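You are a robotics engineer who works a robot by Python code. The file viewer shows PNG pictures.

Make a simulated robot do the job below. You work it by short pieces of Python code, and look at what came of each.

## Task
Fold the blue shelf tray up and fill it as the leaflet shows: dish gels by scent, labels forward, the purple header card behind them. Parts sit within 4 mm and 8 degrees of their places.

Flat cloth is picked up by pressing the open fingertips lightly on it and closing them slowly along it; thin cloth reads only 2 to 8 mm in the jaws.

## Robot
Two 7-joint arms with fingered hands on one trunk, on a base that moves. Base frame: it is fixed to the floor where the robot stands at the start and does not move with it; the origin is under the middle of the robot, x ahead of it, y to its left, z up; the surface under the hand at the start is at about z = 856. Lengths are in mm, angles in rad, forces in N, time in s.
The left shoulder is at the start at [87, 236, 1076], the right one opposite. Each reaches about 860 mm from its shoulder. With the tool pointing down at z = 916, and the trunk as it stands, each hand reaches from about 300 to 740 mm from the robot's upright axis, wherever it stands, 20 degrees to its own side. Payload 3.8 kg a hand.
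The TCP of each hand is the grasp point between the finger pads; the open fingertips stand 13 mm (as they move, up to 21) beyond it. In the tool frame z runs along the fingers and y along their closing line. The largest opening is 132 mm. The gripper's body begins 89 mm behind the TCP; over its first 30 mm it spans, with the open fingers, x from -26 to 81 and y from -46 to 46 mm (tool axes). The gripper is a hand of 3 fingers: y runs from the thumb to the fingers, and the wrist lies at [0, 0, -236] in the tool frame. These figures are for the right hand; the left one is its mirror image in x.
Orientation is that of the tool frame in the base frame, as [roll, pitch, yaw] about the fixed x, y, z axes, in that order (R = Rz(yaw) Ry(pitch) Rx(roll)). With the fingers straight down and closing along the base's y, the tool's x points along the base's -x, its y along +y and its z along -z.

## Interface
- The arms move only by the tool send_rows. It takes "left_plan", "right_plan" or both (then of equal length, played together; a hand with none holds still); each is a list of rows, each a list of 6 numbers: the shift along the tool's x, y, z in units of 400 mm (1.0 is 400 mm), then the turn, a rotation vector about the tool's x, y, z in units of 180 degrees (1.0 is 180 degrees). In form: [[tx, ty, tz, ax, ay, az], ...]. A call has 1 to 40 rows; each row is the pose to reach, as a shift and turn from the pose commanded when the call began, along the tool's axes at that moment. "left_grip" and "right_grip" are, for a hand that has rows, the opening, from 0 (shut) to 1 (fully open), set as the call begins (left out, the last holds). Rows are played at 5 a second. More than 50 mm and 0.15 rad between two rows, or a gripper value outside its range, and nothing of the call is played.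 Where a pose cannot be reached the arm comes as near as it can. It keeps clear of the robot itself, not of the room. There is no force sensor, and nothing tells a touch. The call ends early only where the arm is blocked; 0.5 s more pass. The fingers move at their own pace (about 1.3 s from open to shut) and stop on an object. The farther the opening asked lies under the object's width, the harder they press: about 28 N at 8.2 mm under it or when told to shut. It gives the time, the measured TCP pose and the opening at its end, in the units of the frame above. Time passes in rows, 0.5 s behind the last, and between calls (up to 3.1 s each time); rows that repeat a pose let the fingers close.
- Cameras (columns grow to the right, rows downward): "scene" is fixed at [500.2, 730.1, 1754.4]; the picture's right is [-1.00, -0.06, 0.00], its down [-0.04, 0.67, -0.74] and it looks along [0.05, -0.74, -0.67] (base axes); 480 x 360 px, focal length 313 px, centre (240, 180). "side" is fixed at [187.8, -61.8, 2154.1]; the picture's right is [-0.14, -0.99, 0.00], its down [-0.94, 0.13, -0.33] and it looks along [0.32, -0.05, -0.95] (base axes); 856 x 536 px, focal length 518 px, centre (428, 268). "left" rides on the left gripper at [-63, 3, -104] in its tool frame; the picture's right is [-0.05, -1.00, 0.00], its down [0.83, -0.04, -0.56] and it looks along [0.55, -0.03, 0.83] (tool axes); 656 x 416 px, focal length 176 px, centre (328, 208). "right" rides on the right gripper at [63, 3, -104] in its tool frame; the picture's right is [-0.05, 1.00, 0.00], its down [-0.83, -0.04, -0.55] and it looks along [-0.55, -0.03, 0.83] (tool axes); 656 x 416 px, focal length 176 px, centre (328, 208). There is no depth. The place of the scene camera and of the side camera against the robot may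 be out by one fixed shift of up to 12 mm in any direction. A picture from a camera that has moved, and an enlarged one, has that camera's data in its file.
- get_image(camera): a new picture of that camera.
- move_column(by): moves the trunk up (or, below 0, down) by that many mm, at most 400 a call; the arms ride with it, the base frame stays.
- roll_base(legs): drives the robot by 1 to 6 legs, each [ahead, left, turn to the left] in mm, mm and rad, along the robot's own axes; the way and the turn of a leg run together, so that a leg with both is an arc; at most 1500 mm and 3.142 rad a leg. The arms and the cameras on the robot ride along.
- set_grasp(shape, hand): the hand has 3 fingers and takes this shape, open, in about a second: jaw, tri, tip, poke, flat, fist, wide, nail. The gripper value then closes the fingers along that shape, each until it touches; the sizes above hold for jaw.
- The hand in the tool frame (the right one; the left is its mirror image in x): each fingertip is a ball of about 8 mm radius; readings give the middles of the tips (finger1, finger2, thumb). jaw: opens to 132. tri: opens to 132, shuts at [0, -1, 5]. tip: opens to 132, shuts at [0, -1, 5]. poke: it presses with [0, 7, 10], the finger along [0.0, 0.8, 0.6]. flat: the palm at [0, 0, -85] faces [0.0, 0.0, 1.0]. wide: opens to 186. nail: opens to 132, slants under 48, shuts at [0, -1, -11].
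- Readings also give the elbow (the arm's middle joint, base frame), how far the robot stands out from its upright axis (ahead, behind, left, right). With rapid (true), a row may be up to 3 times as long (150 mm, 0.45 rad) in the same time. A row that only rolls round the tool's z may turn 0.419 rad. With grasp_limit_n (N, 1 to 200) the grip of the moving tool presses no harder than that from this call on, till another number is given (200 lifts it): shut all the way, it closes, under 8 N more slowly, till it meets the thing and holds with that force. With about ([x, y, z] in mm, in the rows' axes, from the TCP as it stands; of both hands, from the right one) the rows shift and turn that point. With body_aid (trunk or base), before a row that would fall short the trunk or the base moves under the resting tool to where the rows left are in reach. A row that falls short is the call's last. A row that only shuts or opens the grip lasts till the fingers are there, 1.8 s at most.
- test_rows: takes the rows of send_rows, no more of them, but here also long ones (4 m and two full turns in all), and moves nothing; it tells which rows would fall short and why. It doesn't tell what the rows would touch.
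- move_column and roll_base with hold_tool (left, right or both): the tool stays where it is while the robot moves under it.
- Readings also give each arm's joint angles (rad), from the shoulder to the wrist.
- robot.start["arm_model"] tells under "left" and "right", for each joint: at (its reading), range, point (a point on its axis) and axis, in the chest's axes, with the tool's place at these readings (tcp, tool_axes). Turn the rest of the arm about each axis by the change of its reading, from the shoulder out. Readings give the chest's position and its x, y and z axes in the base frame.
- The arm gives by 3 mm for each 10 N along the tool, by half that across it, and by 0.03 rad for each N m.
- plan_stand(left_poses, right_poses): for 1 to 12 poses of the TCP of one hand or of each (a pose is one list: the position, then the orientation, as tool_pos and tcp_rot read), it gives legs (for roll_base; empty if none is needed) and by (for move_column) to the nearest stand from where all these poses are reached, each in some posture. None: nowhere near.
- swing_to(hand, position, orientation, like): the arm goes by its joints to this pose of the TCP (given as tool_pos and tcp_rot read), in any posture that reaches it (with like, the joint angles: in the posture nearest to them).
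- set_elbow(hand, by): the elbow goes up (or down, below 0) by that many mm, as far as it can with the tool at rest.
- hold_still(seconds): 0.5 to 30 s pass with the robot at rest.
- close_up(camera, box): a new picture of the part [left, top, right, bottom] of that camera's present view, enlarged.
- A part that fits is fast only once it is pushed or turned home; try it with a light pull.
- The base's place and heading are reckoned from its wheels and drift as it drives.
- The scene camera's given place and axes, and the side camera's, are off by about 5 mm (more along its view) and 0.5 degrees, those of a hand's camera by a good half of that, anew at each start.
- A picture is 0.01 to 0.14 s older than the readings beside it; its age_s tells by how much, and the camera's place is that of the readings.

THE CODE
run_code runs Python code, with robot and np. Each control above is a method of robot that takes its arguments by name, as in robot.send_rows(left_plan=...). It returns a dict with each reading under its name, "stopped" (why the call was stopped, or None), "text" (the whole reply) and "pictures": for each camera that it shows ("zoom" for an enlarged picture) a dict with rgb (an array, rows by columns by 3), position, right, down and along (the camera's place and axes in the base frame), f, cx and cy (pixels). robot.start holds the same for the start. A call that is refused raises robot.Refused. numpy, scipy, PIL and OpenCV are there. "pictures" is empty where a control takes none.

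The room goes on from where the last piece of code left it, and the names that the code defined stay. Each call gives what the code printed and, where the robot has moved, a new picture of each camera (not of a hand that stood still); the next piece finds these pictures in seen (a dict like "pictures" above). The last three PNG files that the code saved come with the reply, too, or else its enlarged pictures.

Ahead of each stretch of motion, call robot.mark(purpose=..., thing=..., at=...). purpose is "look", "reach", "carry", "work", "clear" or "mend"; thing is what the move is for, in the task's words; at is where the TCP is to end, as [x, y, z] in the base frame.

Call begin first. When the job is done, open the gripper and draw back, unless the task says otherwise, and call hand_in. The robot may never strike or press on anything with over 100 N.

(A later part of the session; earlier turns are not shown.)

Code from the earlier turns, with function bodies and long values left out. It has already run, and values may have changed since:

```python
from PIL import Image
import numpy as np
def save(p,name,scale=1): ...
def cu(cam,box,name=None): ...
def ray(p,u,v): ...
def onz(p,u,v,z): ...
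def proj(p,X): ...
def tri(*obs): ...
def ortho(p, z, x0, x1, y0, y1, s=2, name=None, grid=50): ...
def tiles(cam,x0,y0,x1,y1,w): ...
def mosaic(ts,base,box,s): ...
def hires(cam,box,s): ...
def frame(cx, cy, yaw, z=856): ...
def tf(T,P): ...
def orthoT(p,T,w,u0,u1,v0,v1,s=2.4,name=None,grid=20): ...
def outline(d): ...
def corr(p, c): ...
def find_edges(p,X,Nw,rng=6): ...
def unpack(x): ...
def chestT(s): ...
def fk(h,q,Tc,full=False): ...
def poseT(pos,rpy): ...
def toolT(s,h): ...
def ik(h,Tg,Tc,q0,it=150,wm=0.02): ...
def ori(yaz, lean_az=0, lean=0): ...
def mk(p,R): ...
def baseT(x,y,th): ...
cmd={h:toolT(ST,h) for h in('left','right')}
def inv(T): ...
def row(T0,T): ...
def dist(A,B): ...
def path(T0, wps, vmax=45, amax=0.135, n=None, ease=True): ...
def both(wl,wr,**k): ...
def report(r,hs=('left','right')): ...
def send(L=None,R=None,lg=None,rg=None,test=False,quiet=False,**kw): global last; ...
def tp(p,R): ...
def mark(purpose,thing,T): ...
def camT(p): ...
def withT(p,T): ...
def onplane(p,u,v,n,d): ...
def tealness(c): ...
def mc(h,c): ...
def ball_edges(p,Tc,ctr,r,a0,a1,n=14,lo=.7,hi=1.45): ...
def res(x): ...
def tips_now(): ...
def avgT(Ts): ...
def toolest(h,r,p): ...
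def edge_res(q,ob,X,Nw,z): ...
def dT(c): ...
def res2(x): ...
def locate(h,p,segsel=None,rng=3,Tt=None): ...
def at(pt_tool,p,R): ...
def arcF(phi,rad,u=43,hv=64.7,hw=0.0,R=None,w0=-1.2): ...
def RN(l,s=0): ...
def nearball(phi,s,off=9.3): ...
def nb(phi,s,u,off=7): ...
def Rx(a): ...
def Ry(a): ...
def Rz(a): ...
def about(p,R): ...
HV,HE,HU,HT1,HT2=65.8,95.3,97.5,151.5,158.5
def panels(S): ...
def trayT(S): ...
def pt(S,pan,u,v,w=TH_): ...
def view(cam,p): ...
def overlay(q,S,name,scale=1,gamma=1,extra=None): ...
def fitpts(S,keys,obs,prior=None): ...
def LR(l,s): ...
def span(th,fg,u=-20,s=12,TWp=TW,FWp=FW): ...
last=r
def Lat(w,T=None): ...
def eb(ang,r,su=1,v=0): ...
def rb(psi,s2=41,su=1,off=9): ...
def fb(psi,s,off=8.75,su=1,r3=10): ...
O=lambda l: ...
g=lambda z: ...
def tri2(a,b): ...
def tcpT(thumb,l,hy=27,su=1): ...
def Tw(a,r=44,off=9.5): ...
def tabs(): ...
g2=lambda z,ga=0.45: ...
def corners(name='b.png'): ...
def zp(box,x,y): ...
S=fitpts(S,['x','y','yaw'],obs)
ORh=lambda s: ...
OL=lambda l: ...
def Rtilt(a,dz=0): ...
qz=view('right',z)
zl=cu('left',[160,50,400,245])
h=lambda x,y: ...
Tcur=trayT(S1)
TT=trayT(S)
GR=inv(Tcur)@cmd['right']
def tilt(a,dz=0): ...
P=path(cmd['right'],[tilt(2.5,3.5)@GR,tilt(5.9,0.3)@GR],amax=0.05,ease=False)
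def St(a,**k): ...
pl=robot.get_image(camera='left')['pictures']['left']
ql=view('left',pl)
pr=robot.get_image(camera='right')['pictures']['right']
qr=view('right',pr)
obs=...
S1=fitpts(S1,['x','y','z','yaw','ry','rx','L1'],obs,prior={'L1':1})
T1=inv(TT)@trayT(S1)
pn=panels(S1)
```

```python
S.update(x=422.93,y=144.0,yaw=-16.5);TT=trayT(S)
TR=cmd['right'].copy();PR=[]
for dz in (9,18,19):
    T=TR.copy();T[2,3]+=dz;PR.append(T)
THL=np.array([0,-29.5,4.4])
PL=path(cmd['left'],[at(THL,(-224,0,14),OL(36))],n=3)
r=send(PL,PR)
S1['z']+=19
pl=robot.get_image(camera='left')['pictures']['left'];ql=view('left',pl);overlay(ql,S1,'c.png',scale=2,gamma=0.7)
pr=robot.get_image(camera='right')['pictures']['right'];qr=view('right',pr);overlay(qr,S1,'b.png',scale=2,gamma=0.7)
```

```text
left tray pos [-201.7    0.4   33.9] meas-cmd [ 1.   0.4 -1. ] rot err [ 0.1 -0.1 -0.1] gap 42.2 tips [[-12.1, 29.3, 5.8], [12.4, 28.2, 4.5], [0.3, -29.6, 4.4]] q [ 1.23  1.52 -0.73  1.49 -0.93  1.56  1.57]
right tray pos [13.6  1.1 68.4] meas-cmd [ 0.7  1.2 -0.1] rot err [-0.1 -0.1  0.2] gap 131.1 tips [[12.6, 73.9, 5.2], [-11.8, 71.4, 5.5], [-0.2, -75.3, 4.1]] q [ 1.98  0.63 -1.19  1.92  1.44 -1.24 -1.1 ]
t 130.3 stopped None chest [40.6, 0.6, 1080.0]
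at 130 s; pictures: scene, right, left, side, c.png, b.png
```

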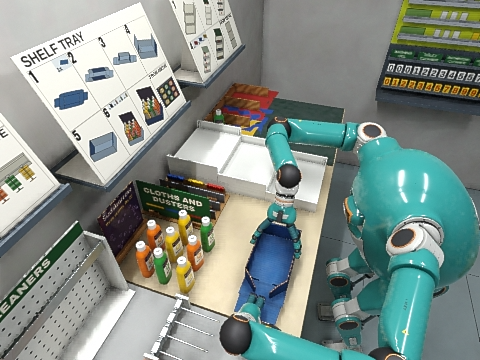

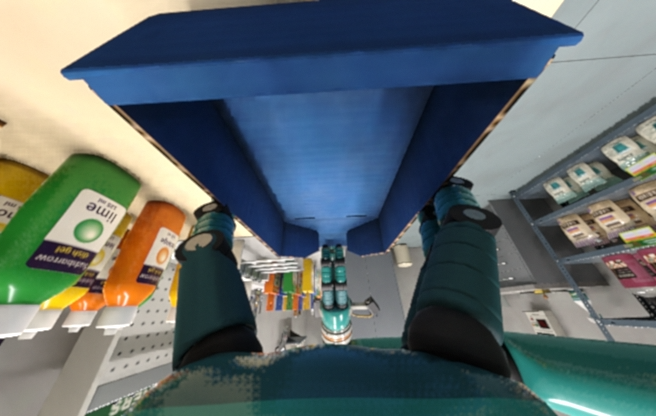

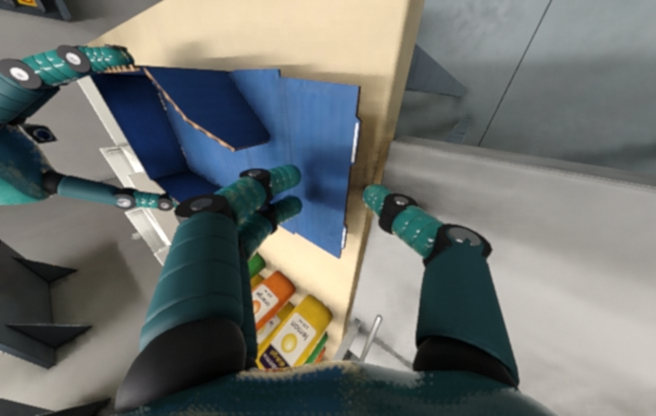

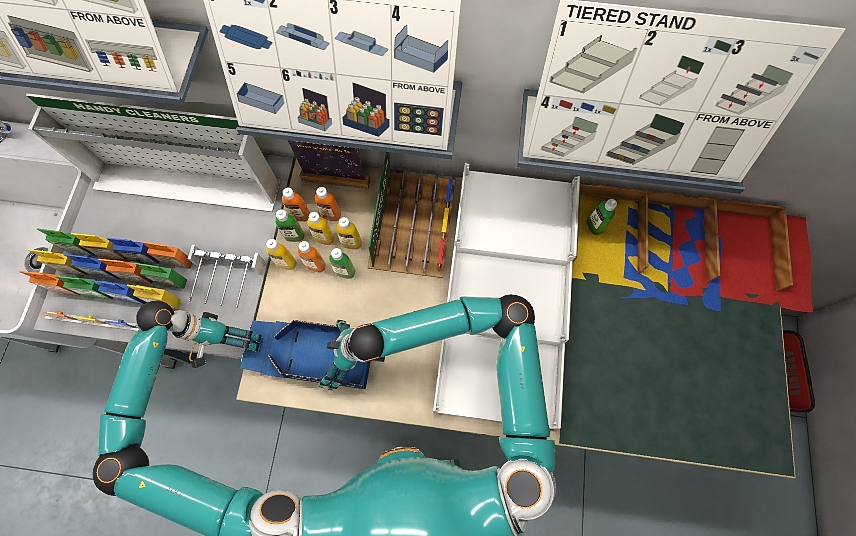

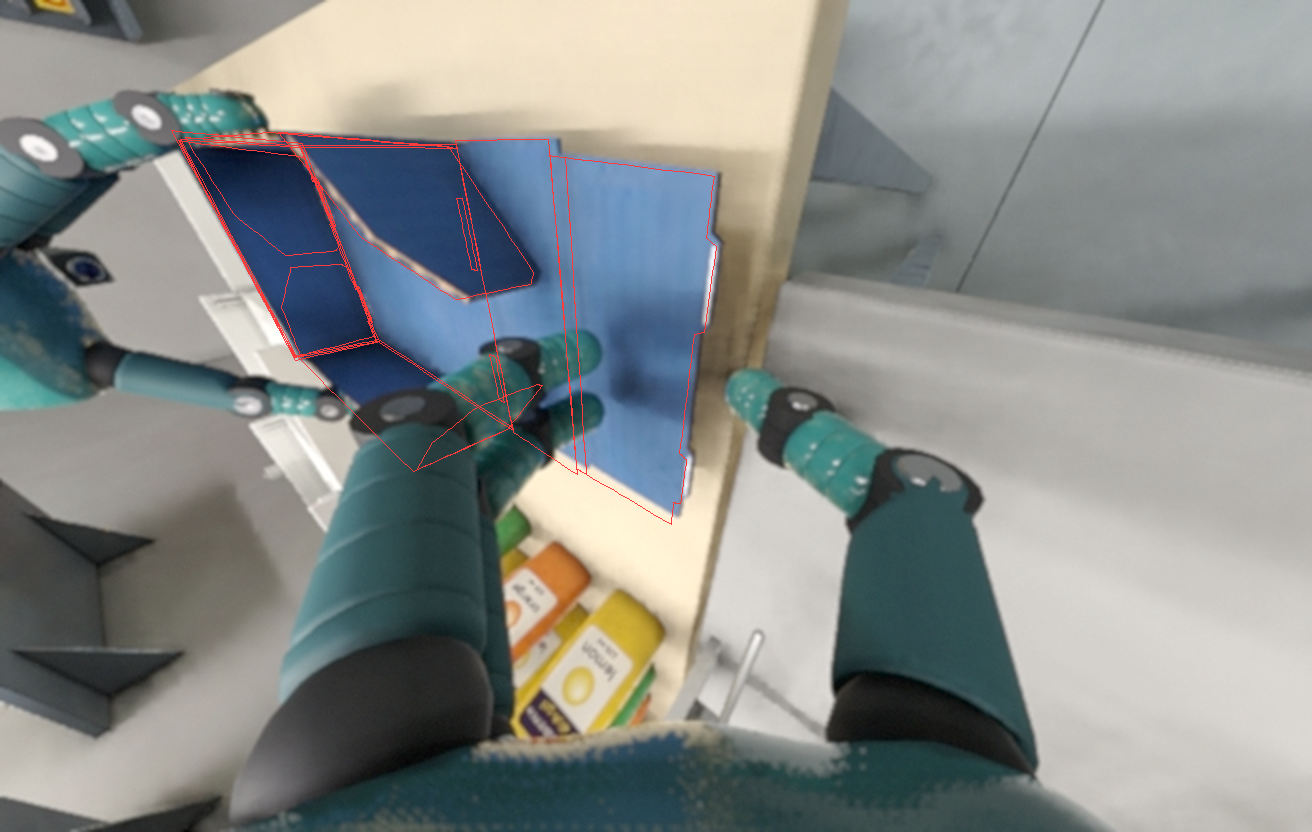

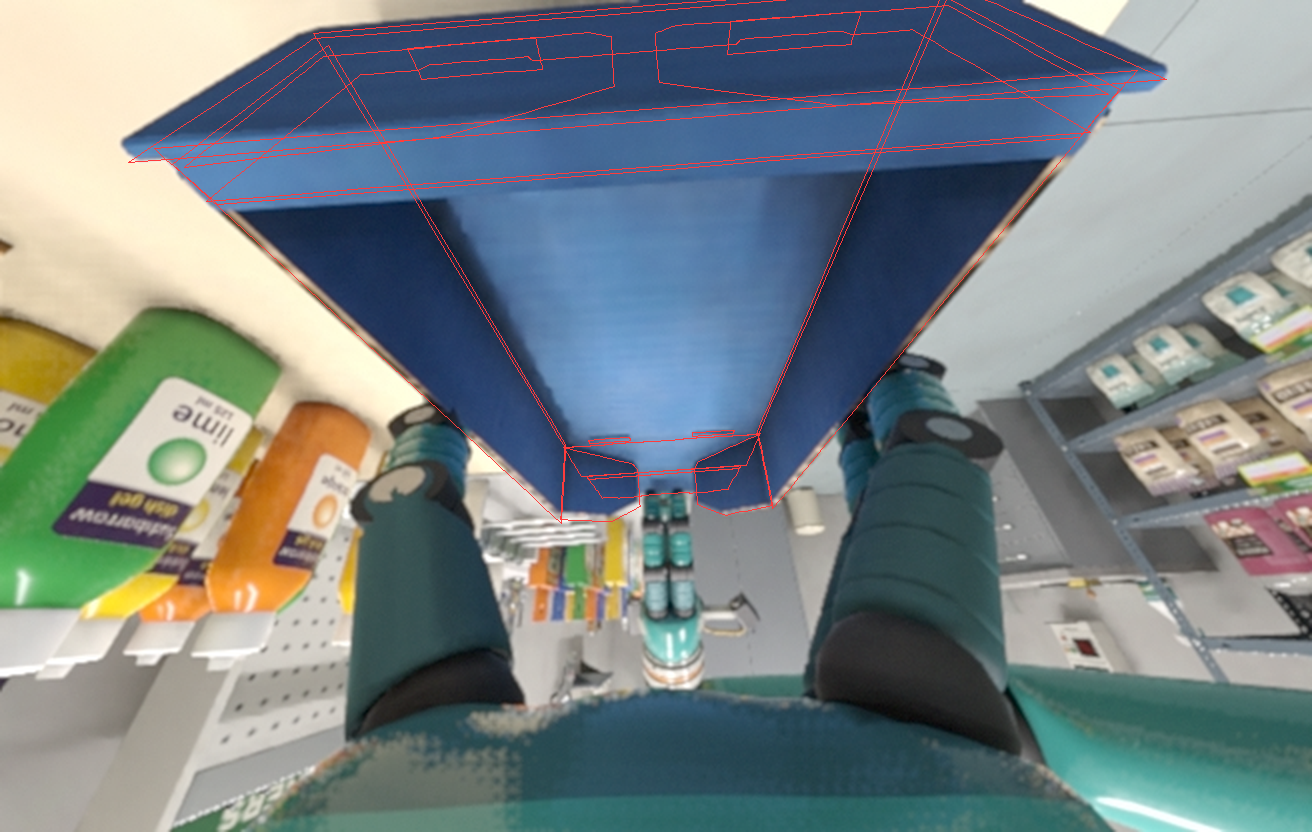

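```python
TH25=np.array([0,-25,4.4])
PL=path(cmd['left'],[at(TH25,(-218,-1,14),OL(36)),at(TH25,(-188,-1.5,14),OL(36))],vmax=18,ease=False)
print([(inv(TT)@p)[:3,3].round(1) for p in PL])
mark('reach','left end flap of the shelf tray',PL[-1])
r=send(L=PL,lg=34/186)
TH16=np.array([0,-16,4.4])
PL=path(cmd['left'],[at(TH16,(-187,-1.5,14),OL(36))],n=3,ease=False);PL+=[PL[-1]]
TR=cmd['right'].copy();PR=[]
for dz in (6,13,17.5,18.5):
    T=TR.copy();T[2,3]-=dz;PR.append(T)
r=send(L=PL,lg=0,grasp_limit_n=4.5)
r=send(R=PR);report(r,['left'])
pl=robot.get_image(camera='left')['pictures']['left'];ql=view('left',pl);overlay(ql,St(4.4),'c.png',scale=2,gamma=0.7)
pr=robot.get_image(camera='right')['pictures']['right'];qr=view('right',pr);overlay(qr,St(4.4),'b.png',scale=2,gamma=0.7)
```

```text
[array([-189.4,   -2.6,   32.3]), array([-170.4,   -1.5,   32.3])]
left tray pos [-169.7   -1.5   31.5] meas-cmd [ 0.7  0.  -0.8] rot err [ 0.1 -0.1 -0.1] gap 32.3 tips [[-12.0, 23.8, 5.0], [11.4, 24.7, 5.5], [0.9, -24.8, 3.7]] q [ 1.22  1.53 -0.73  1.61 -0.94  1.49  1.65]
t 131.2 stopped None chest [40.5, 0.6, 1080.0]
left tray pos [-176.6   -0.3   26.7] meas-cmd [ 0.1  1.2 -0.3] rot err [ 0.1 -0.1 -0.1] gap 23.7 tips [[-12.1, 20.0, 5.2], [11.4, 19.3, 5.2], [0.4, -16.7, 2.7]] q [ 1.21  1.52 -0.73  1.58 -0.94  1.5   1.62]
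t 132.5 stopped None chest [40.5, 0.6, 1080.0]
right tray pos [12.4 -2.6 50.3] meas-cmd [-0.5 -2.5  0.3] rot err [-0.1  0.1  0.1] gap 128.7 tips [[11.5, 72.6, 5.1], [-11.5, 71.0, 5.5], [0.0, -73.3, 3.9]] q [ 1.95  0.62 -1.21  1.93  1.4  -1.22 -1.1 ]
t 133.8 stopped None chest [40.5, 0.6, 1080.0]
left tray pos [-176.8   -0.4   26.4] meas-cmd [-0.1  1.1 -0.6] rot err [ 0.1 -0.1 -0.1] gap 16.3 tips [[-12.4, 15.3, 4.4], [11.7, 14.9, 4.9], [0.0, -14.5, 3.3]] q [ 1.21  1.52 -0.73  1.58 -0.94  1.5   1.62]
t 133.8 stopped None chest [40.5, 0.6, 1080.0]
at 134 s; pictures: scene, right, left, side, c.png, b.png
```

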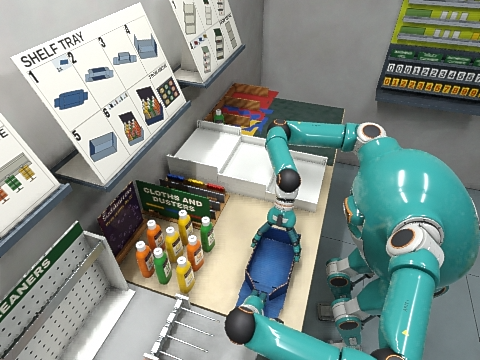

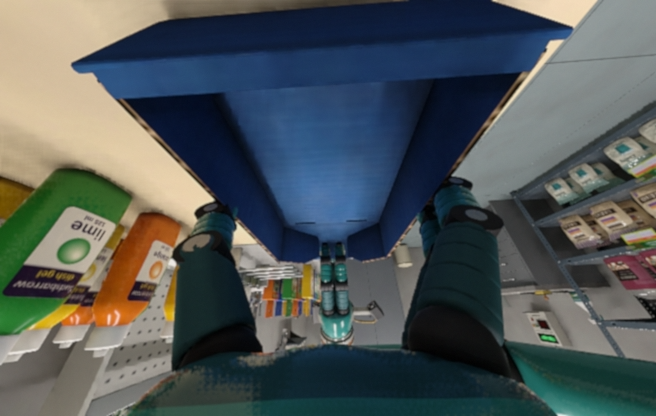

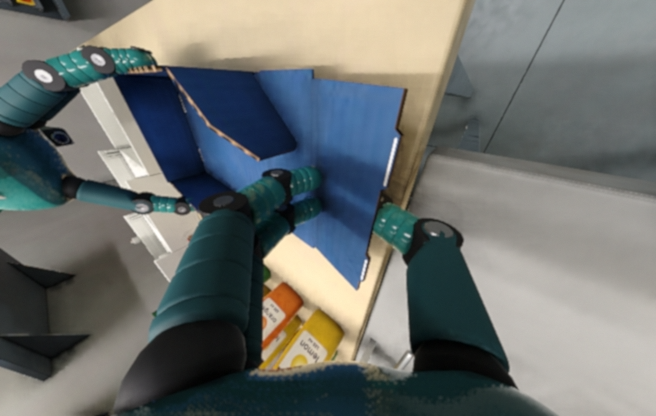

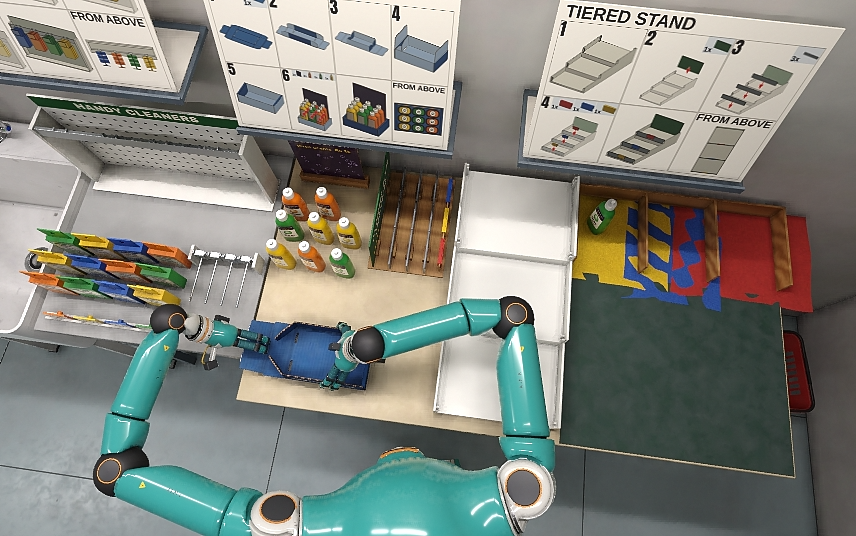

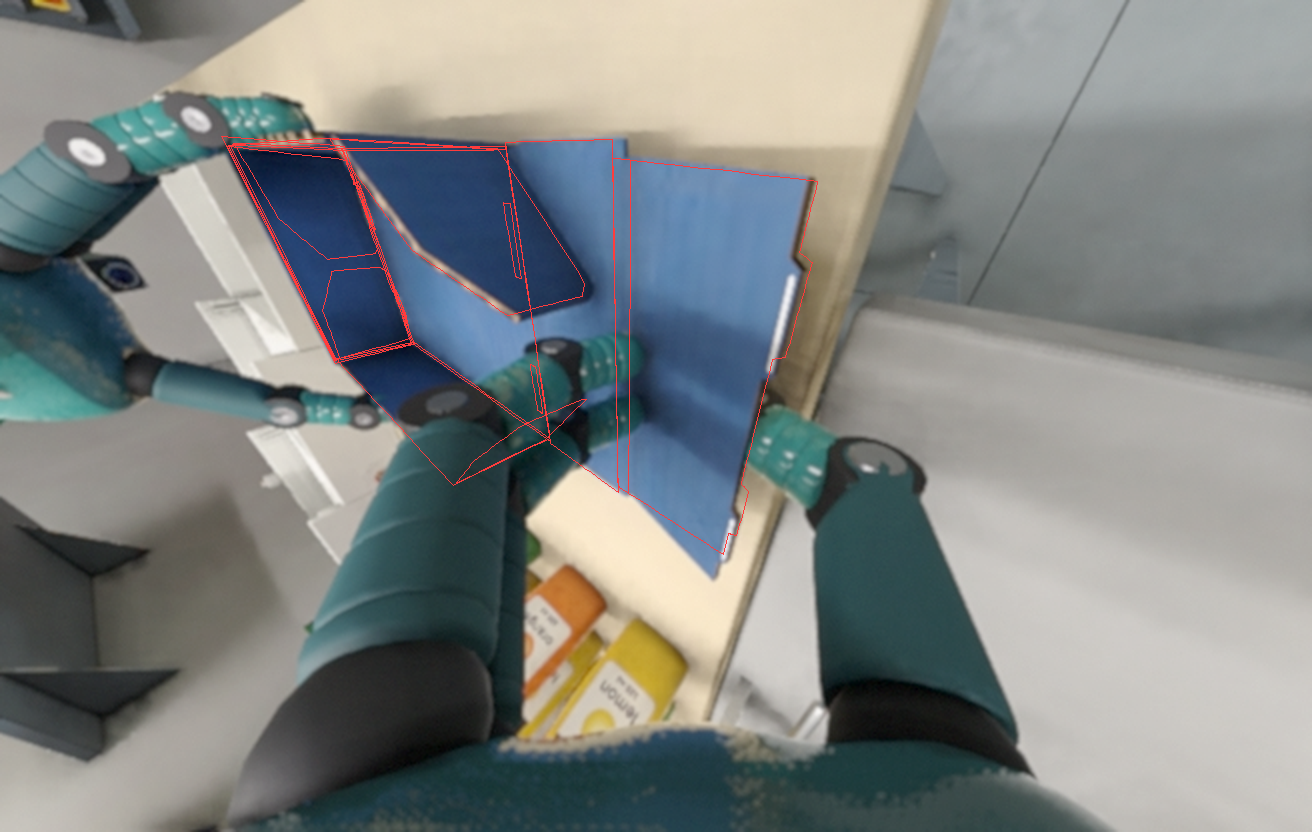

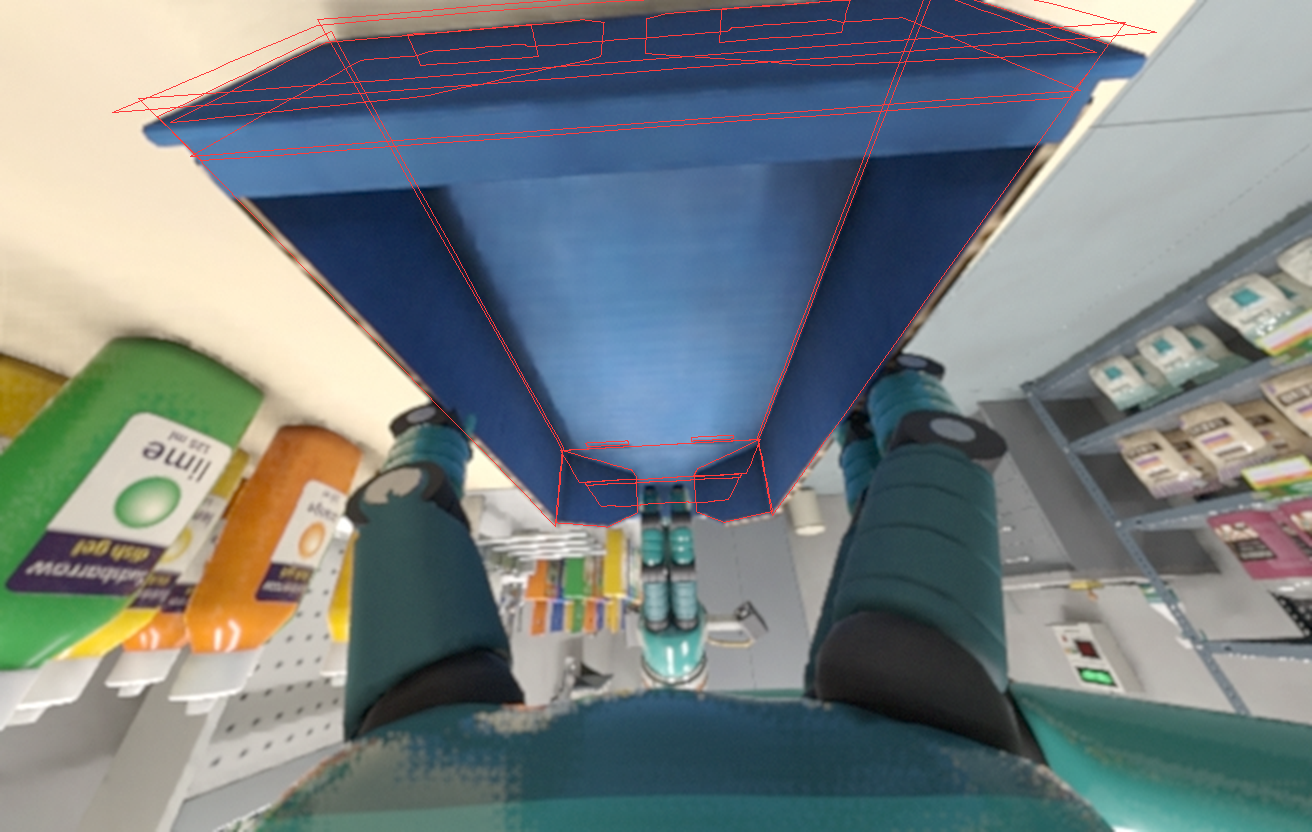

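```python
obs=[(qr,'base',(-89.4,48.3),h(585,447)),(qr,'base',(-89.4,-48.3),h(731,438)),
(ql,'L1',(-HT1,-67),h(627,139)),(ql,'eLN',(-156.4,-100.6),h(516,320)),(ql,'eLN',(-156.4,-72.6),h(592,294)),(ql,'N',(-95.5,-118.4),h(334,136)),
(ql,'L3',(-209.2,-59.8),h(809,180)),(ql,'L3',(-209.2,59.8),h(712,578)),
(qr,'R1',(HT1,67,0),h(143,130)),(qr,'R1',(HT1,-67,0),h(1144,58))]
S1=St(4.4);S1.update(L1=0,L2=3,L3=8)
S1=fitpts(S1,['x','y','z','yaw','ry','rx','L1','L3'],obs,prior={'L1':2,'L3':5})
T1=inv(TT)@trayT(S1);pn=panels(S1)
print('tip',tf(T1@pn['L3'][0],[(-209.2,0,0)]),'right edge',tf(T1,[(98,0,0)]),'left crease',tf(T1,[(-97.5,0,0)]))
def ORe(l,roll): return ori(270,0,l)@Rz(roll)
for roll in (9,-9): print(roll,tf(mk([0,0,0],ORe(43,roll)),[(12,38,0),(0,-38,0),(-12,38,0)]).round(1).tolist())
```

```text
{'x': 423.48, 'y': 147.55, 'yaw': -16.8, 'N': 91.7, 'F': 91.6, 'R1': 90, 'eRF': 90, 'eRN': 90, 'R2': 90, 'R3': 90, 'z': 858.31, 'ry': 4.32, 'eLN': 42, 'eLF': 48, 'L1': -0.19, 'L2': 3, 'L3': 9.79, 'rx': 0.59} res [1.6 1.4 0.4 0.8 1.4 0.9 0.7 0.5 0.5 0.3]
tip [[-210.29    0.32   34.5 ]] right edge [[94.16 -0.92  0.23]] left crease [[-100.78   -0.05   14.95]]
9 [[4.3, -39.4, -4.0], [4.3, 37.5, -4.1], [-13.0, -35.7, 12.1]]
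-9 [[13.0, -35.7, -12.1], [-4.3, 37.5, 4.1], [-4.3, -39.4, 4.0]]
at 134 s; pictures: none, as the robot has not moved
```

```python
p=tf(TT,[(-4.3,-0.4,0)])[0];S.update(x=round(p[0],2),y=round(p[1],2),yaw=-16.8);TT=trayT(S)
Tt=tilt(4.3)
c0=inv(Tt)@cmd['right'];print(c0[:3,3])
w0=cmd['right'].copy();w0[2,3]+=2
wr=[w0,Tt@mk((-55,0,53),ORe(31,4)),Tt@mk((-137,0,54),ORe(42,9))]
P=[w0]+path(w0,wr[1:],vmax=40);print(len(P))
for T in P:
    Tq=inv(Tt)@T;print(Tq[:3,3].round(0),tf(Tq,[(81,0,-89),(81,0,-119),(12,66,-66),(0,-66,-66)]).round(0).tolist())
r=send(R=P,test=True)
print(ik('right',P[-1],chestT(last),np.array(last['right_joint angles'])))
```

```text
[13.68  0.33 43.71]
6
[14.  0. 46.] [[122.0, 1.0, 97.0], [134.0, 2.0, 125.0], [50.0, -65.0, 103.0], [39.0, 67.0, 106.0]]
[-7.  0. 49.] [[104.0, -1.0, 95.0], [117.0, -0.0, 122.0], [31.0, -65.0, 104.0], [22.0, 67.0, 107.0]]
[-45.   0.  52.] [[70.0, -5.0, 90.0], [85.0, -5.0, 116.0], [-5.0, -66.0, 106.0], [-9.0, 66.0, 108.0]]
[-82.  -0.  54.] [[35.0, -8.0, 81.0], [52.0, -8.0, 106.0], [-40.0, -67.0, 105.0], [-39.0, 66.0, 105.0]]
[-120.   -0.   54.] [[-1.0, -11.0, 72.0], [18.0, -11.0, 95.0], [-76.0, -67.0, 104.0], [-71.0, 65.0, 99.0]]
[-137.   -0.   54.] [[-18.0, -13.0, 67.0], [2.0, -13.0, 89.0], [-92.0, -67.0, 102.0], [-85.0, 65.0, 96.0]]
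every row is in reach
right fingertips at the last pose, as now bent (base frame): [[391.0, 299.0, 919.0], [402.0, 313.0, 935.0], [529.0, 249.0, 912.0]]
(array([ 1.9 ,  0.34, -1.16,  1.6 ,  1.12, -0.96, -0.96]), np.float64(5.7865531681217495e-05), np.float64(1.5019979583276643e-05), np.float64(0.7390937817277372))
at 134 s; pictures: scene, side
```

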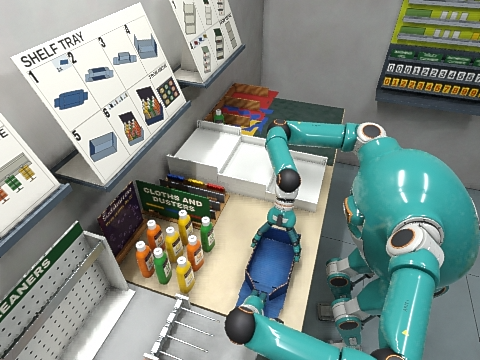

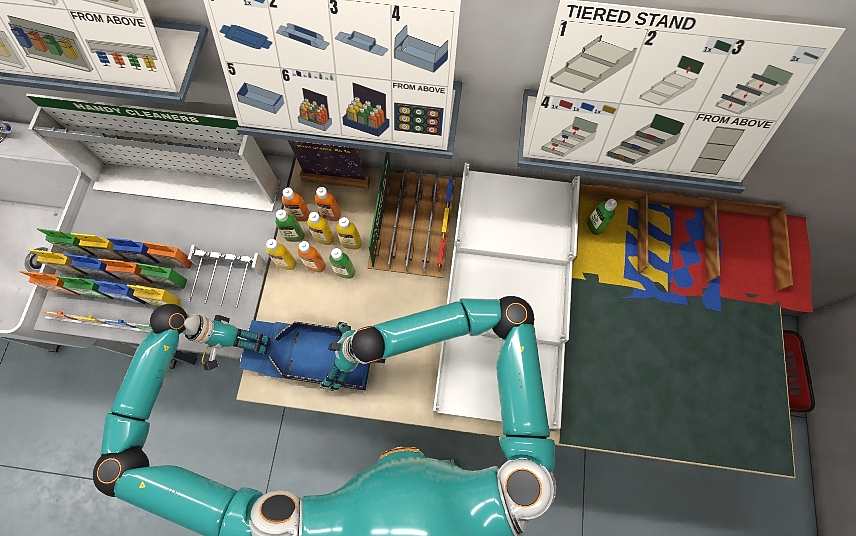

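```python
mark('mend','left ears of the shelf tray',P[-1])
r=send(R=P,rg=160/186);report(r,['left'])
S1=St(4.3,L2=3,L3=10,N=88,F=89)
pl=robot.get_image(camera='left')['pictures']['left'];ql=view('left',pl);overlay(ql,S1,'c.png',scale=2,gamma=0.7)
pr=robot.get_image(camera='right')['pictures']['right'];qr=view('right',pr);overlay(qr,S1,'b.png',scale=2,gamma=0.7)
```

```text
right tray pos [-132.1   -0.9   71.2] meas-cmd [ 0.1 -0.9 -0.3] rot err [ 0.  -0.1 -0.1] gap 161.2 tips [[12.4, 88.4, -2.8], [-12.6, 88.3, -4.3], [-1.0, -88.7, -4.7]] q [ 1.93  0.34 -1.18  1.6   1.14 -0.94 -0.95]
t 135.7 stopped None chest [39.5, -0.0, 1078.0]
left tray pos [-172.1   -0.7   26.6] meas-cmd [ 0.2  1.3 -0.4] rot err [ 0.1 -0.1 -0.1] gap 10.9 tips [[-11.5, 12.8, 5.6], [12.0, 13.8, 5.2], [-1.3, -11.5, 2.7]] q [ 1.22  1.52 -0.72  1.58 -0.94  1.5   1.63]
t 135.7 stopped None chest [39.5, -0.0, 1078.0]
at 136 s; pictures: scene, right, left, side, c.png, b.png
```

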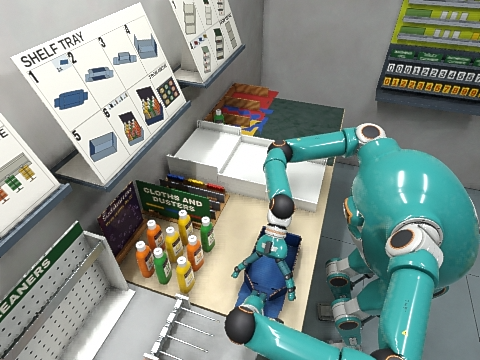

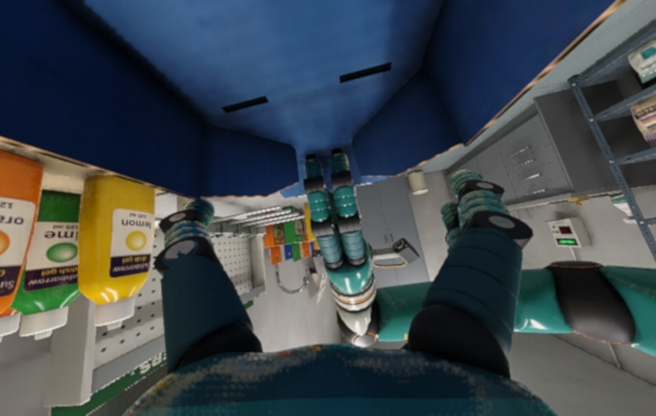

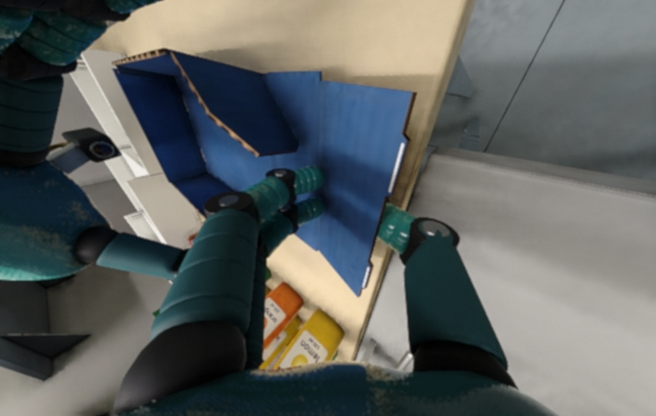

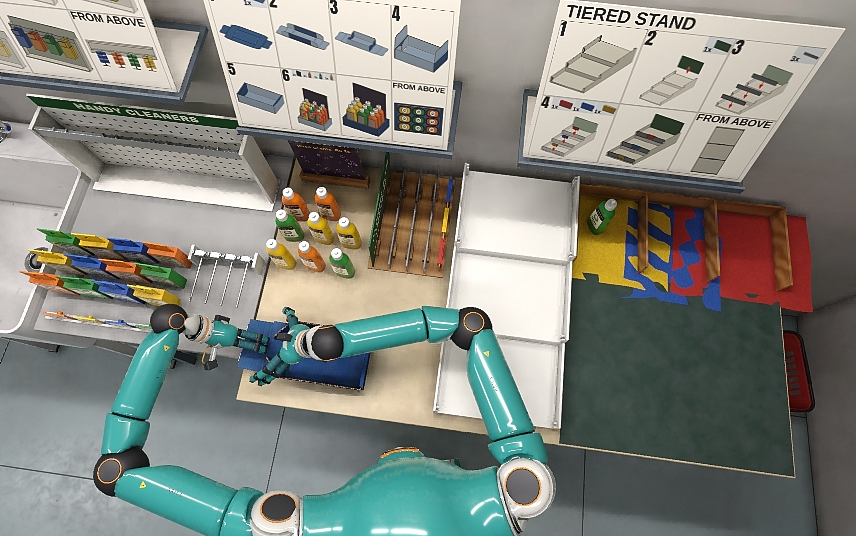

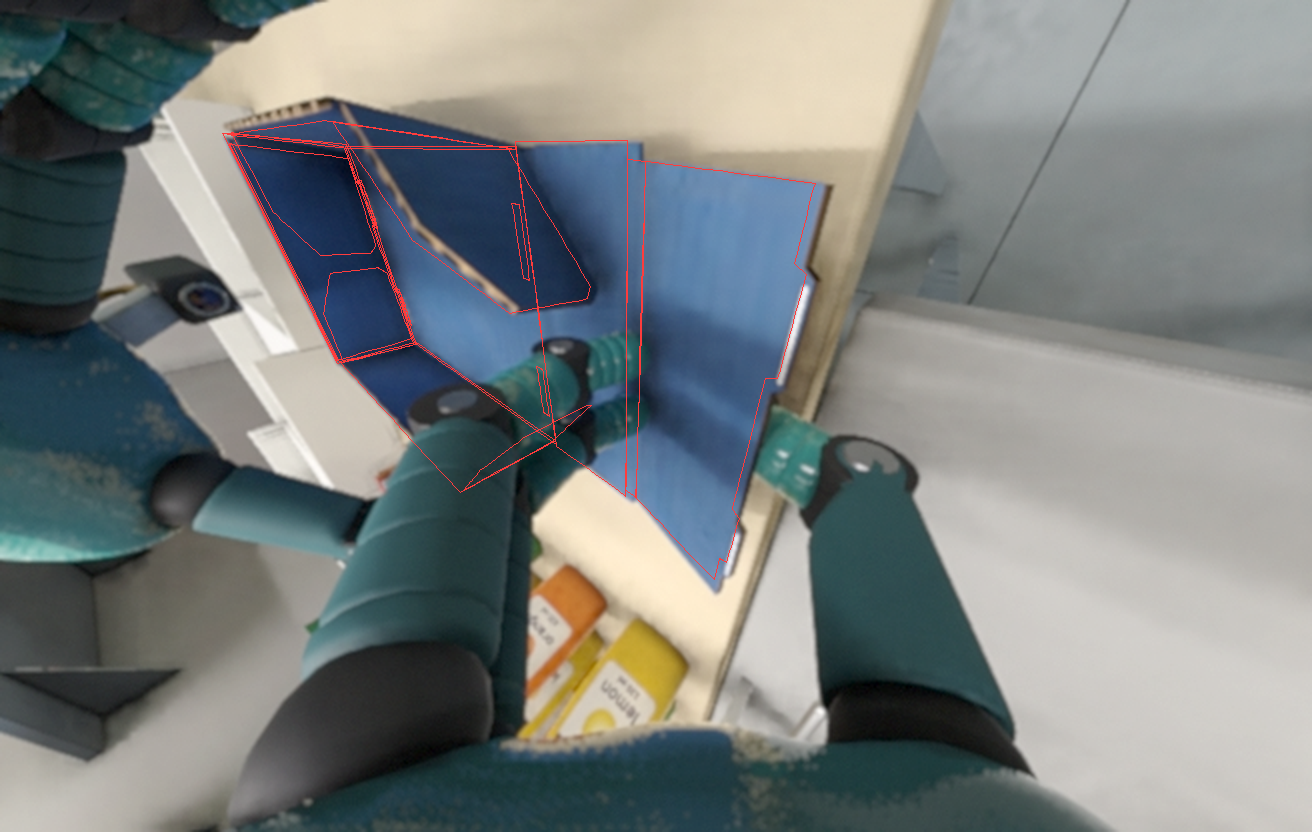

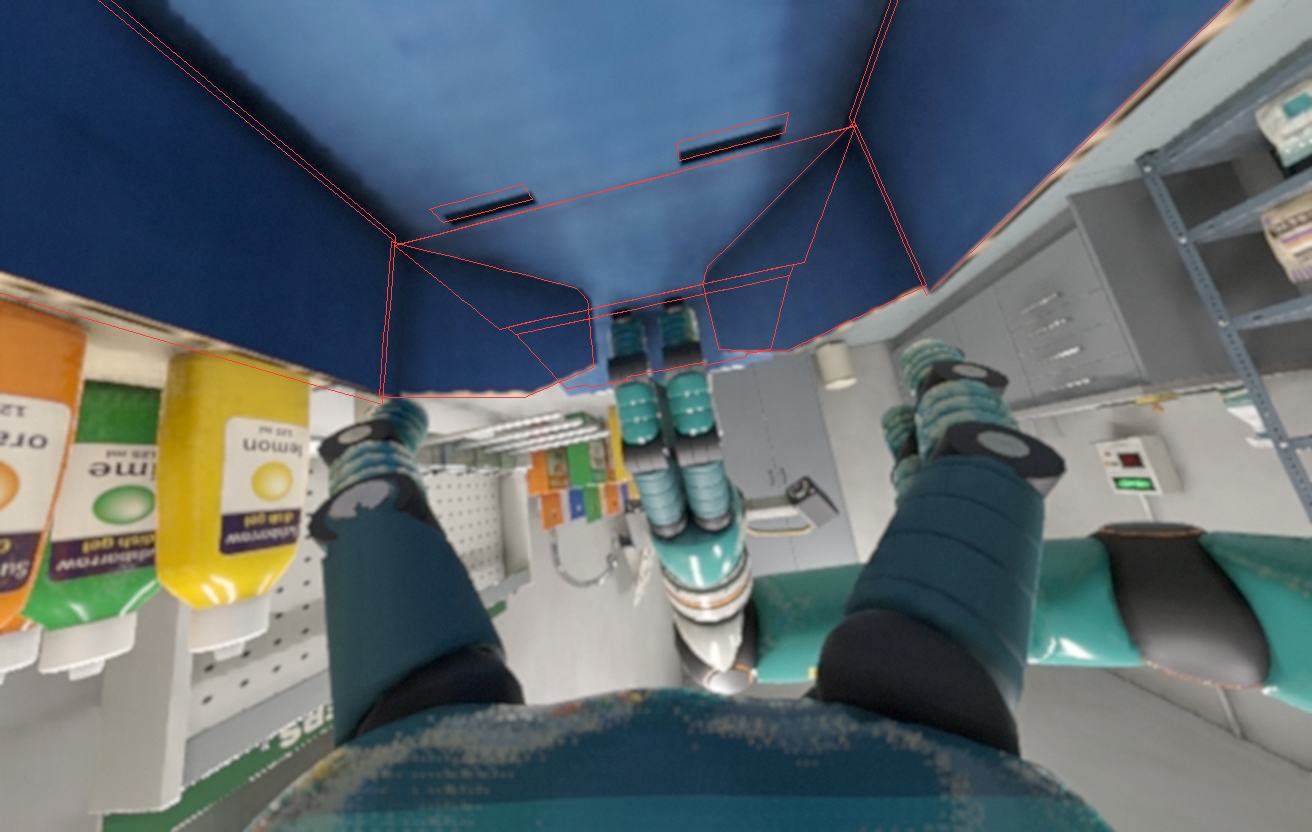

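```python
Tt=tilt(3.8)
P=[Tt@mk((u,0,w),ORe(42.5,9)) for u,w in ((-138,54),(-138,53),(-137,53),(-133,53),(-125,54),(-118,55),(-114.5,55))]
mark('work','left ears of the shelf tray',P[-1])
r=send(R=P,rg=54/186);report(r,['left'])
S1=St(3.8,L2=3,L3=12,N=87,F=87,eLN=90,eLF=90)
pl=robot.get_image(camera='left')['pictures']['left'];ql=view('left',pl);overlay(ql,S1,'c.png',scale=2,gamma=0.7)
pr=robot.get_image(camera='right')['pictures']['right'];qr=view('right',pr);overlay(qr,S1,'b.png',scale=2,gamma=0.6)
```

```text
right tray pos [-108.4   -0.7   69.1] meas-cmd [ 2.  -0.7  0.1] rot err [ 0.  -0.1 -0.3] gap 77.2 tips [[12.4, 51.9, 5.5], [-11.5, 37.0, 4.4], [-0.4, -46.6, 4.8]] q [ 1.91  0.41 -1.18  1.7   1.12 -0.95 -0.92]
t 137.6 stopped None chest [39.5, -0.0, 1078.0]
left tray pos [-171.4   -2.    25.7] meas-cmd [ 0.9  0.  -1.3] rot err [ 0.1 -0.1 -0.1] gap 9.8 tips [[-12.1, 11.4, 3.7], [12.3, 12.2, 4.5], [0.1, -10.0, 3.4]] q [ 1.22  1.52 -0.72  1.58 -0.94  1.5   1.63]
t 137.6 stopped None chest [39.5, -0.0, 1078.0]
at 138 s; pictures: scene, right, side, c.png, b.png
```

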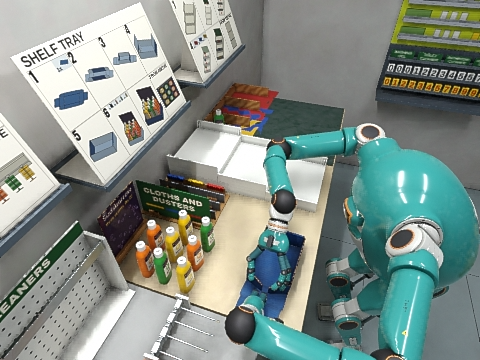

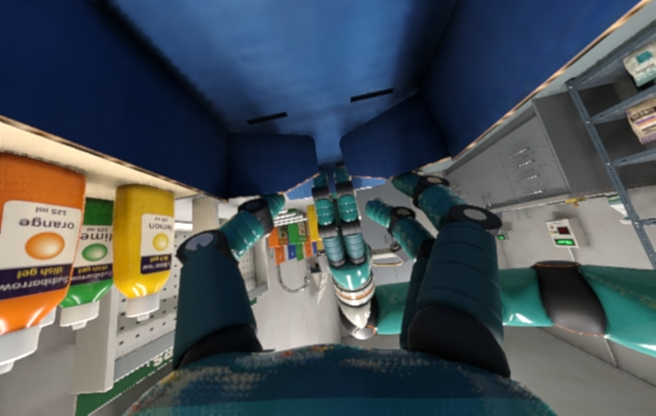

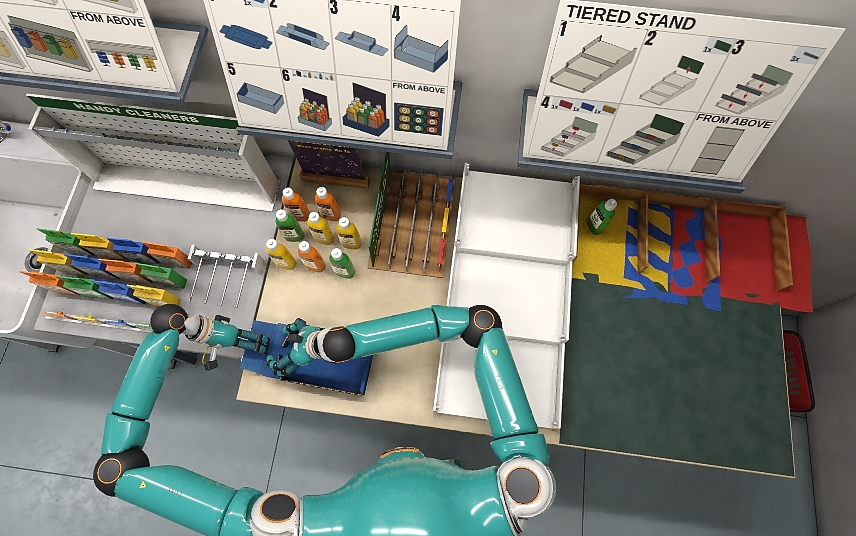

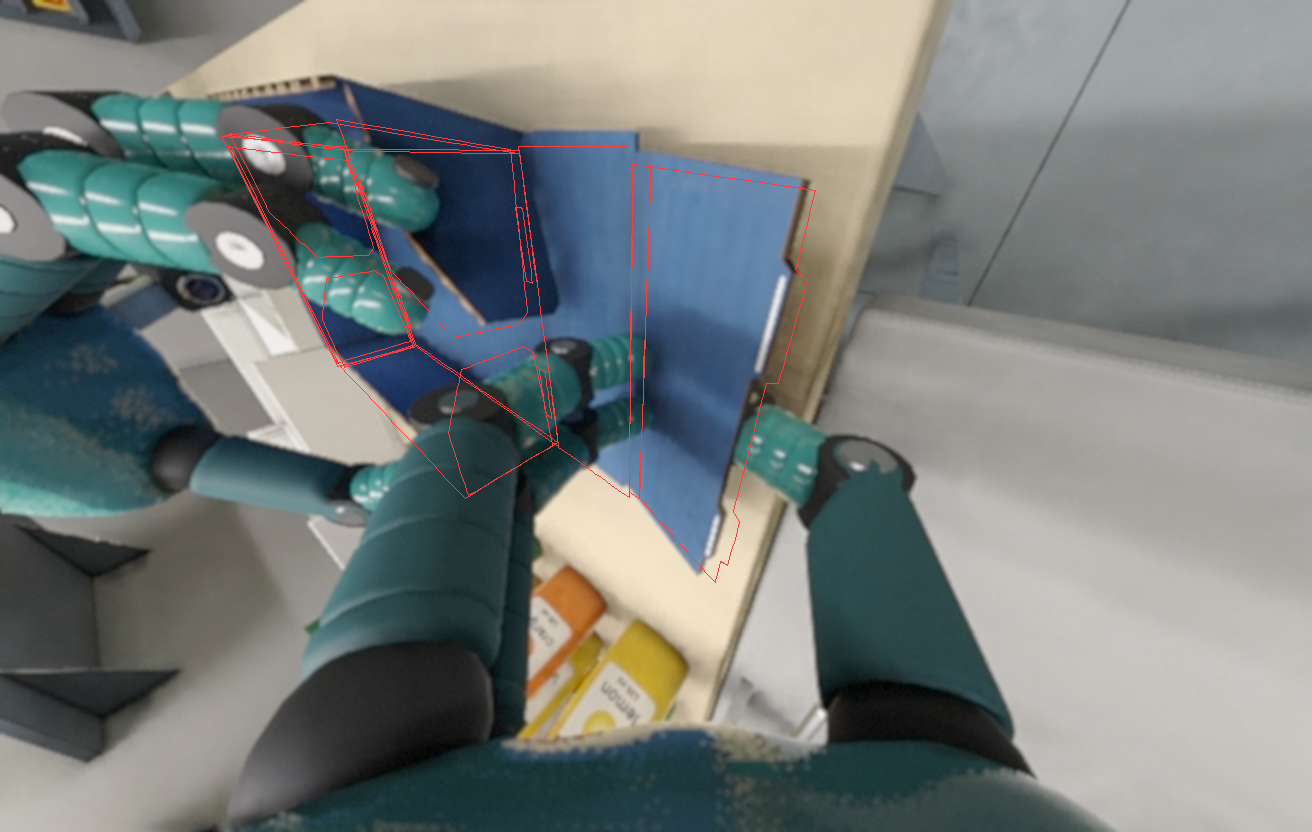

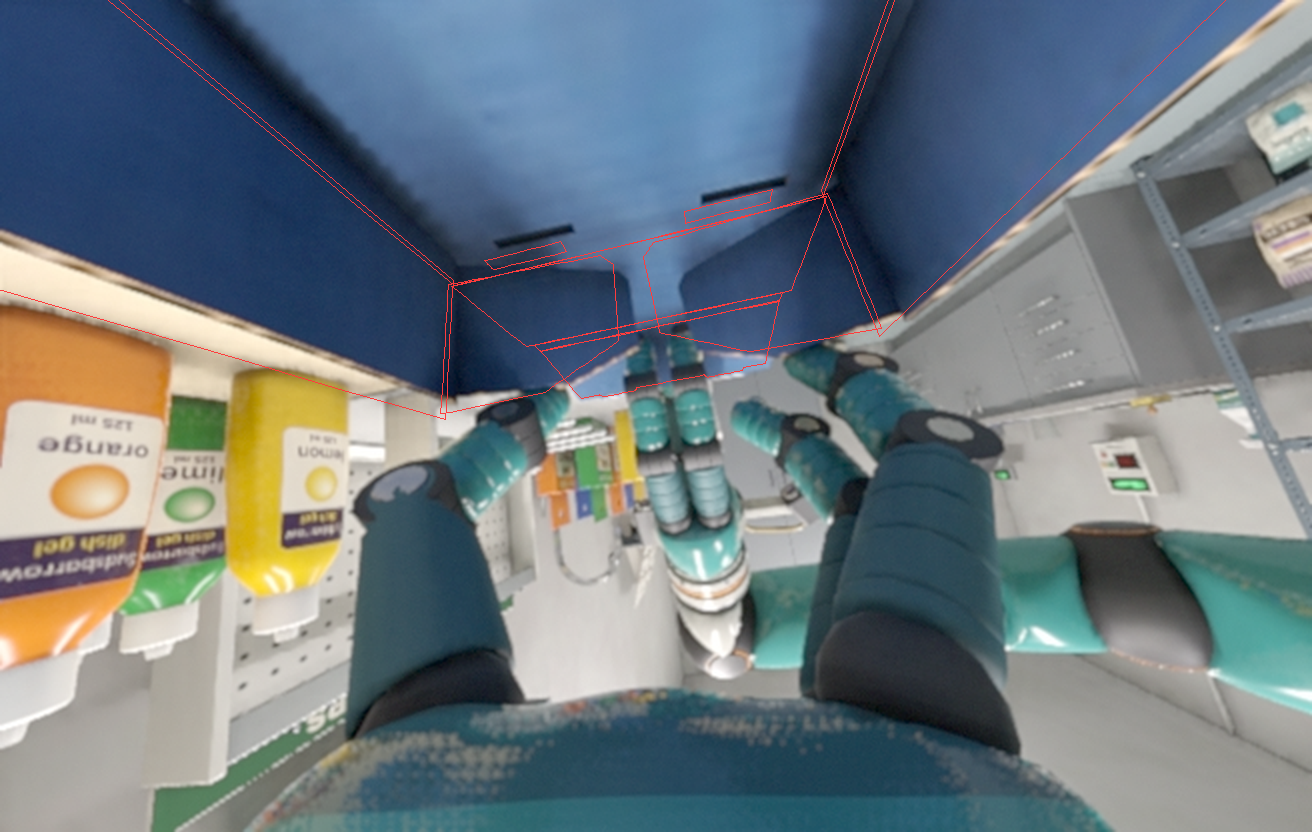

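```python
zr=cu('right',[205,70,465,235]);qzr=view('right',zr);Image.fromarray(g2(zr,.5)).resize((1312,832),Image.LANCZOS).save('a.png')
zl=cu('left',[140,20,420,200]);qzl=view('left',zl);Image.fromarray(g2(zl,.6)).resize((1312,832),Image.LANCZOS).save('b.png')
print(tf(inv(TT),tips_now()['right']),tf(inv(TT),tips_now()['left']))
```

```text
[[-111.14  -53.16   62.3 ]
 [-125.44  -33.46   78.3 ]
 [-108.81   39.46   61.3 ]] [[-159.67  -13.5    29.3 ]
 [-159.33    9.59   29.3 ]
 [-178.66   -2.52   17.3 ]]
at 138 s; pictures: scene, side, a.png, b.png
```

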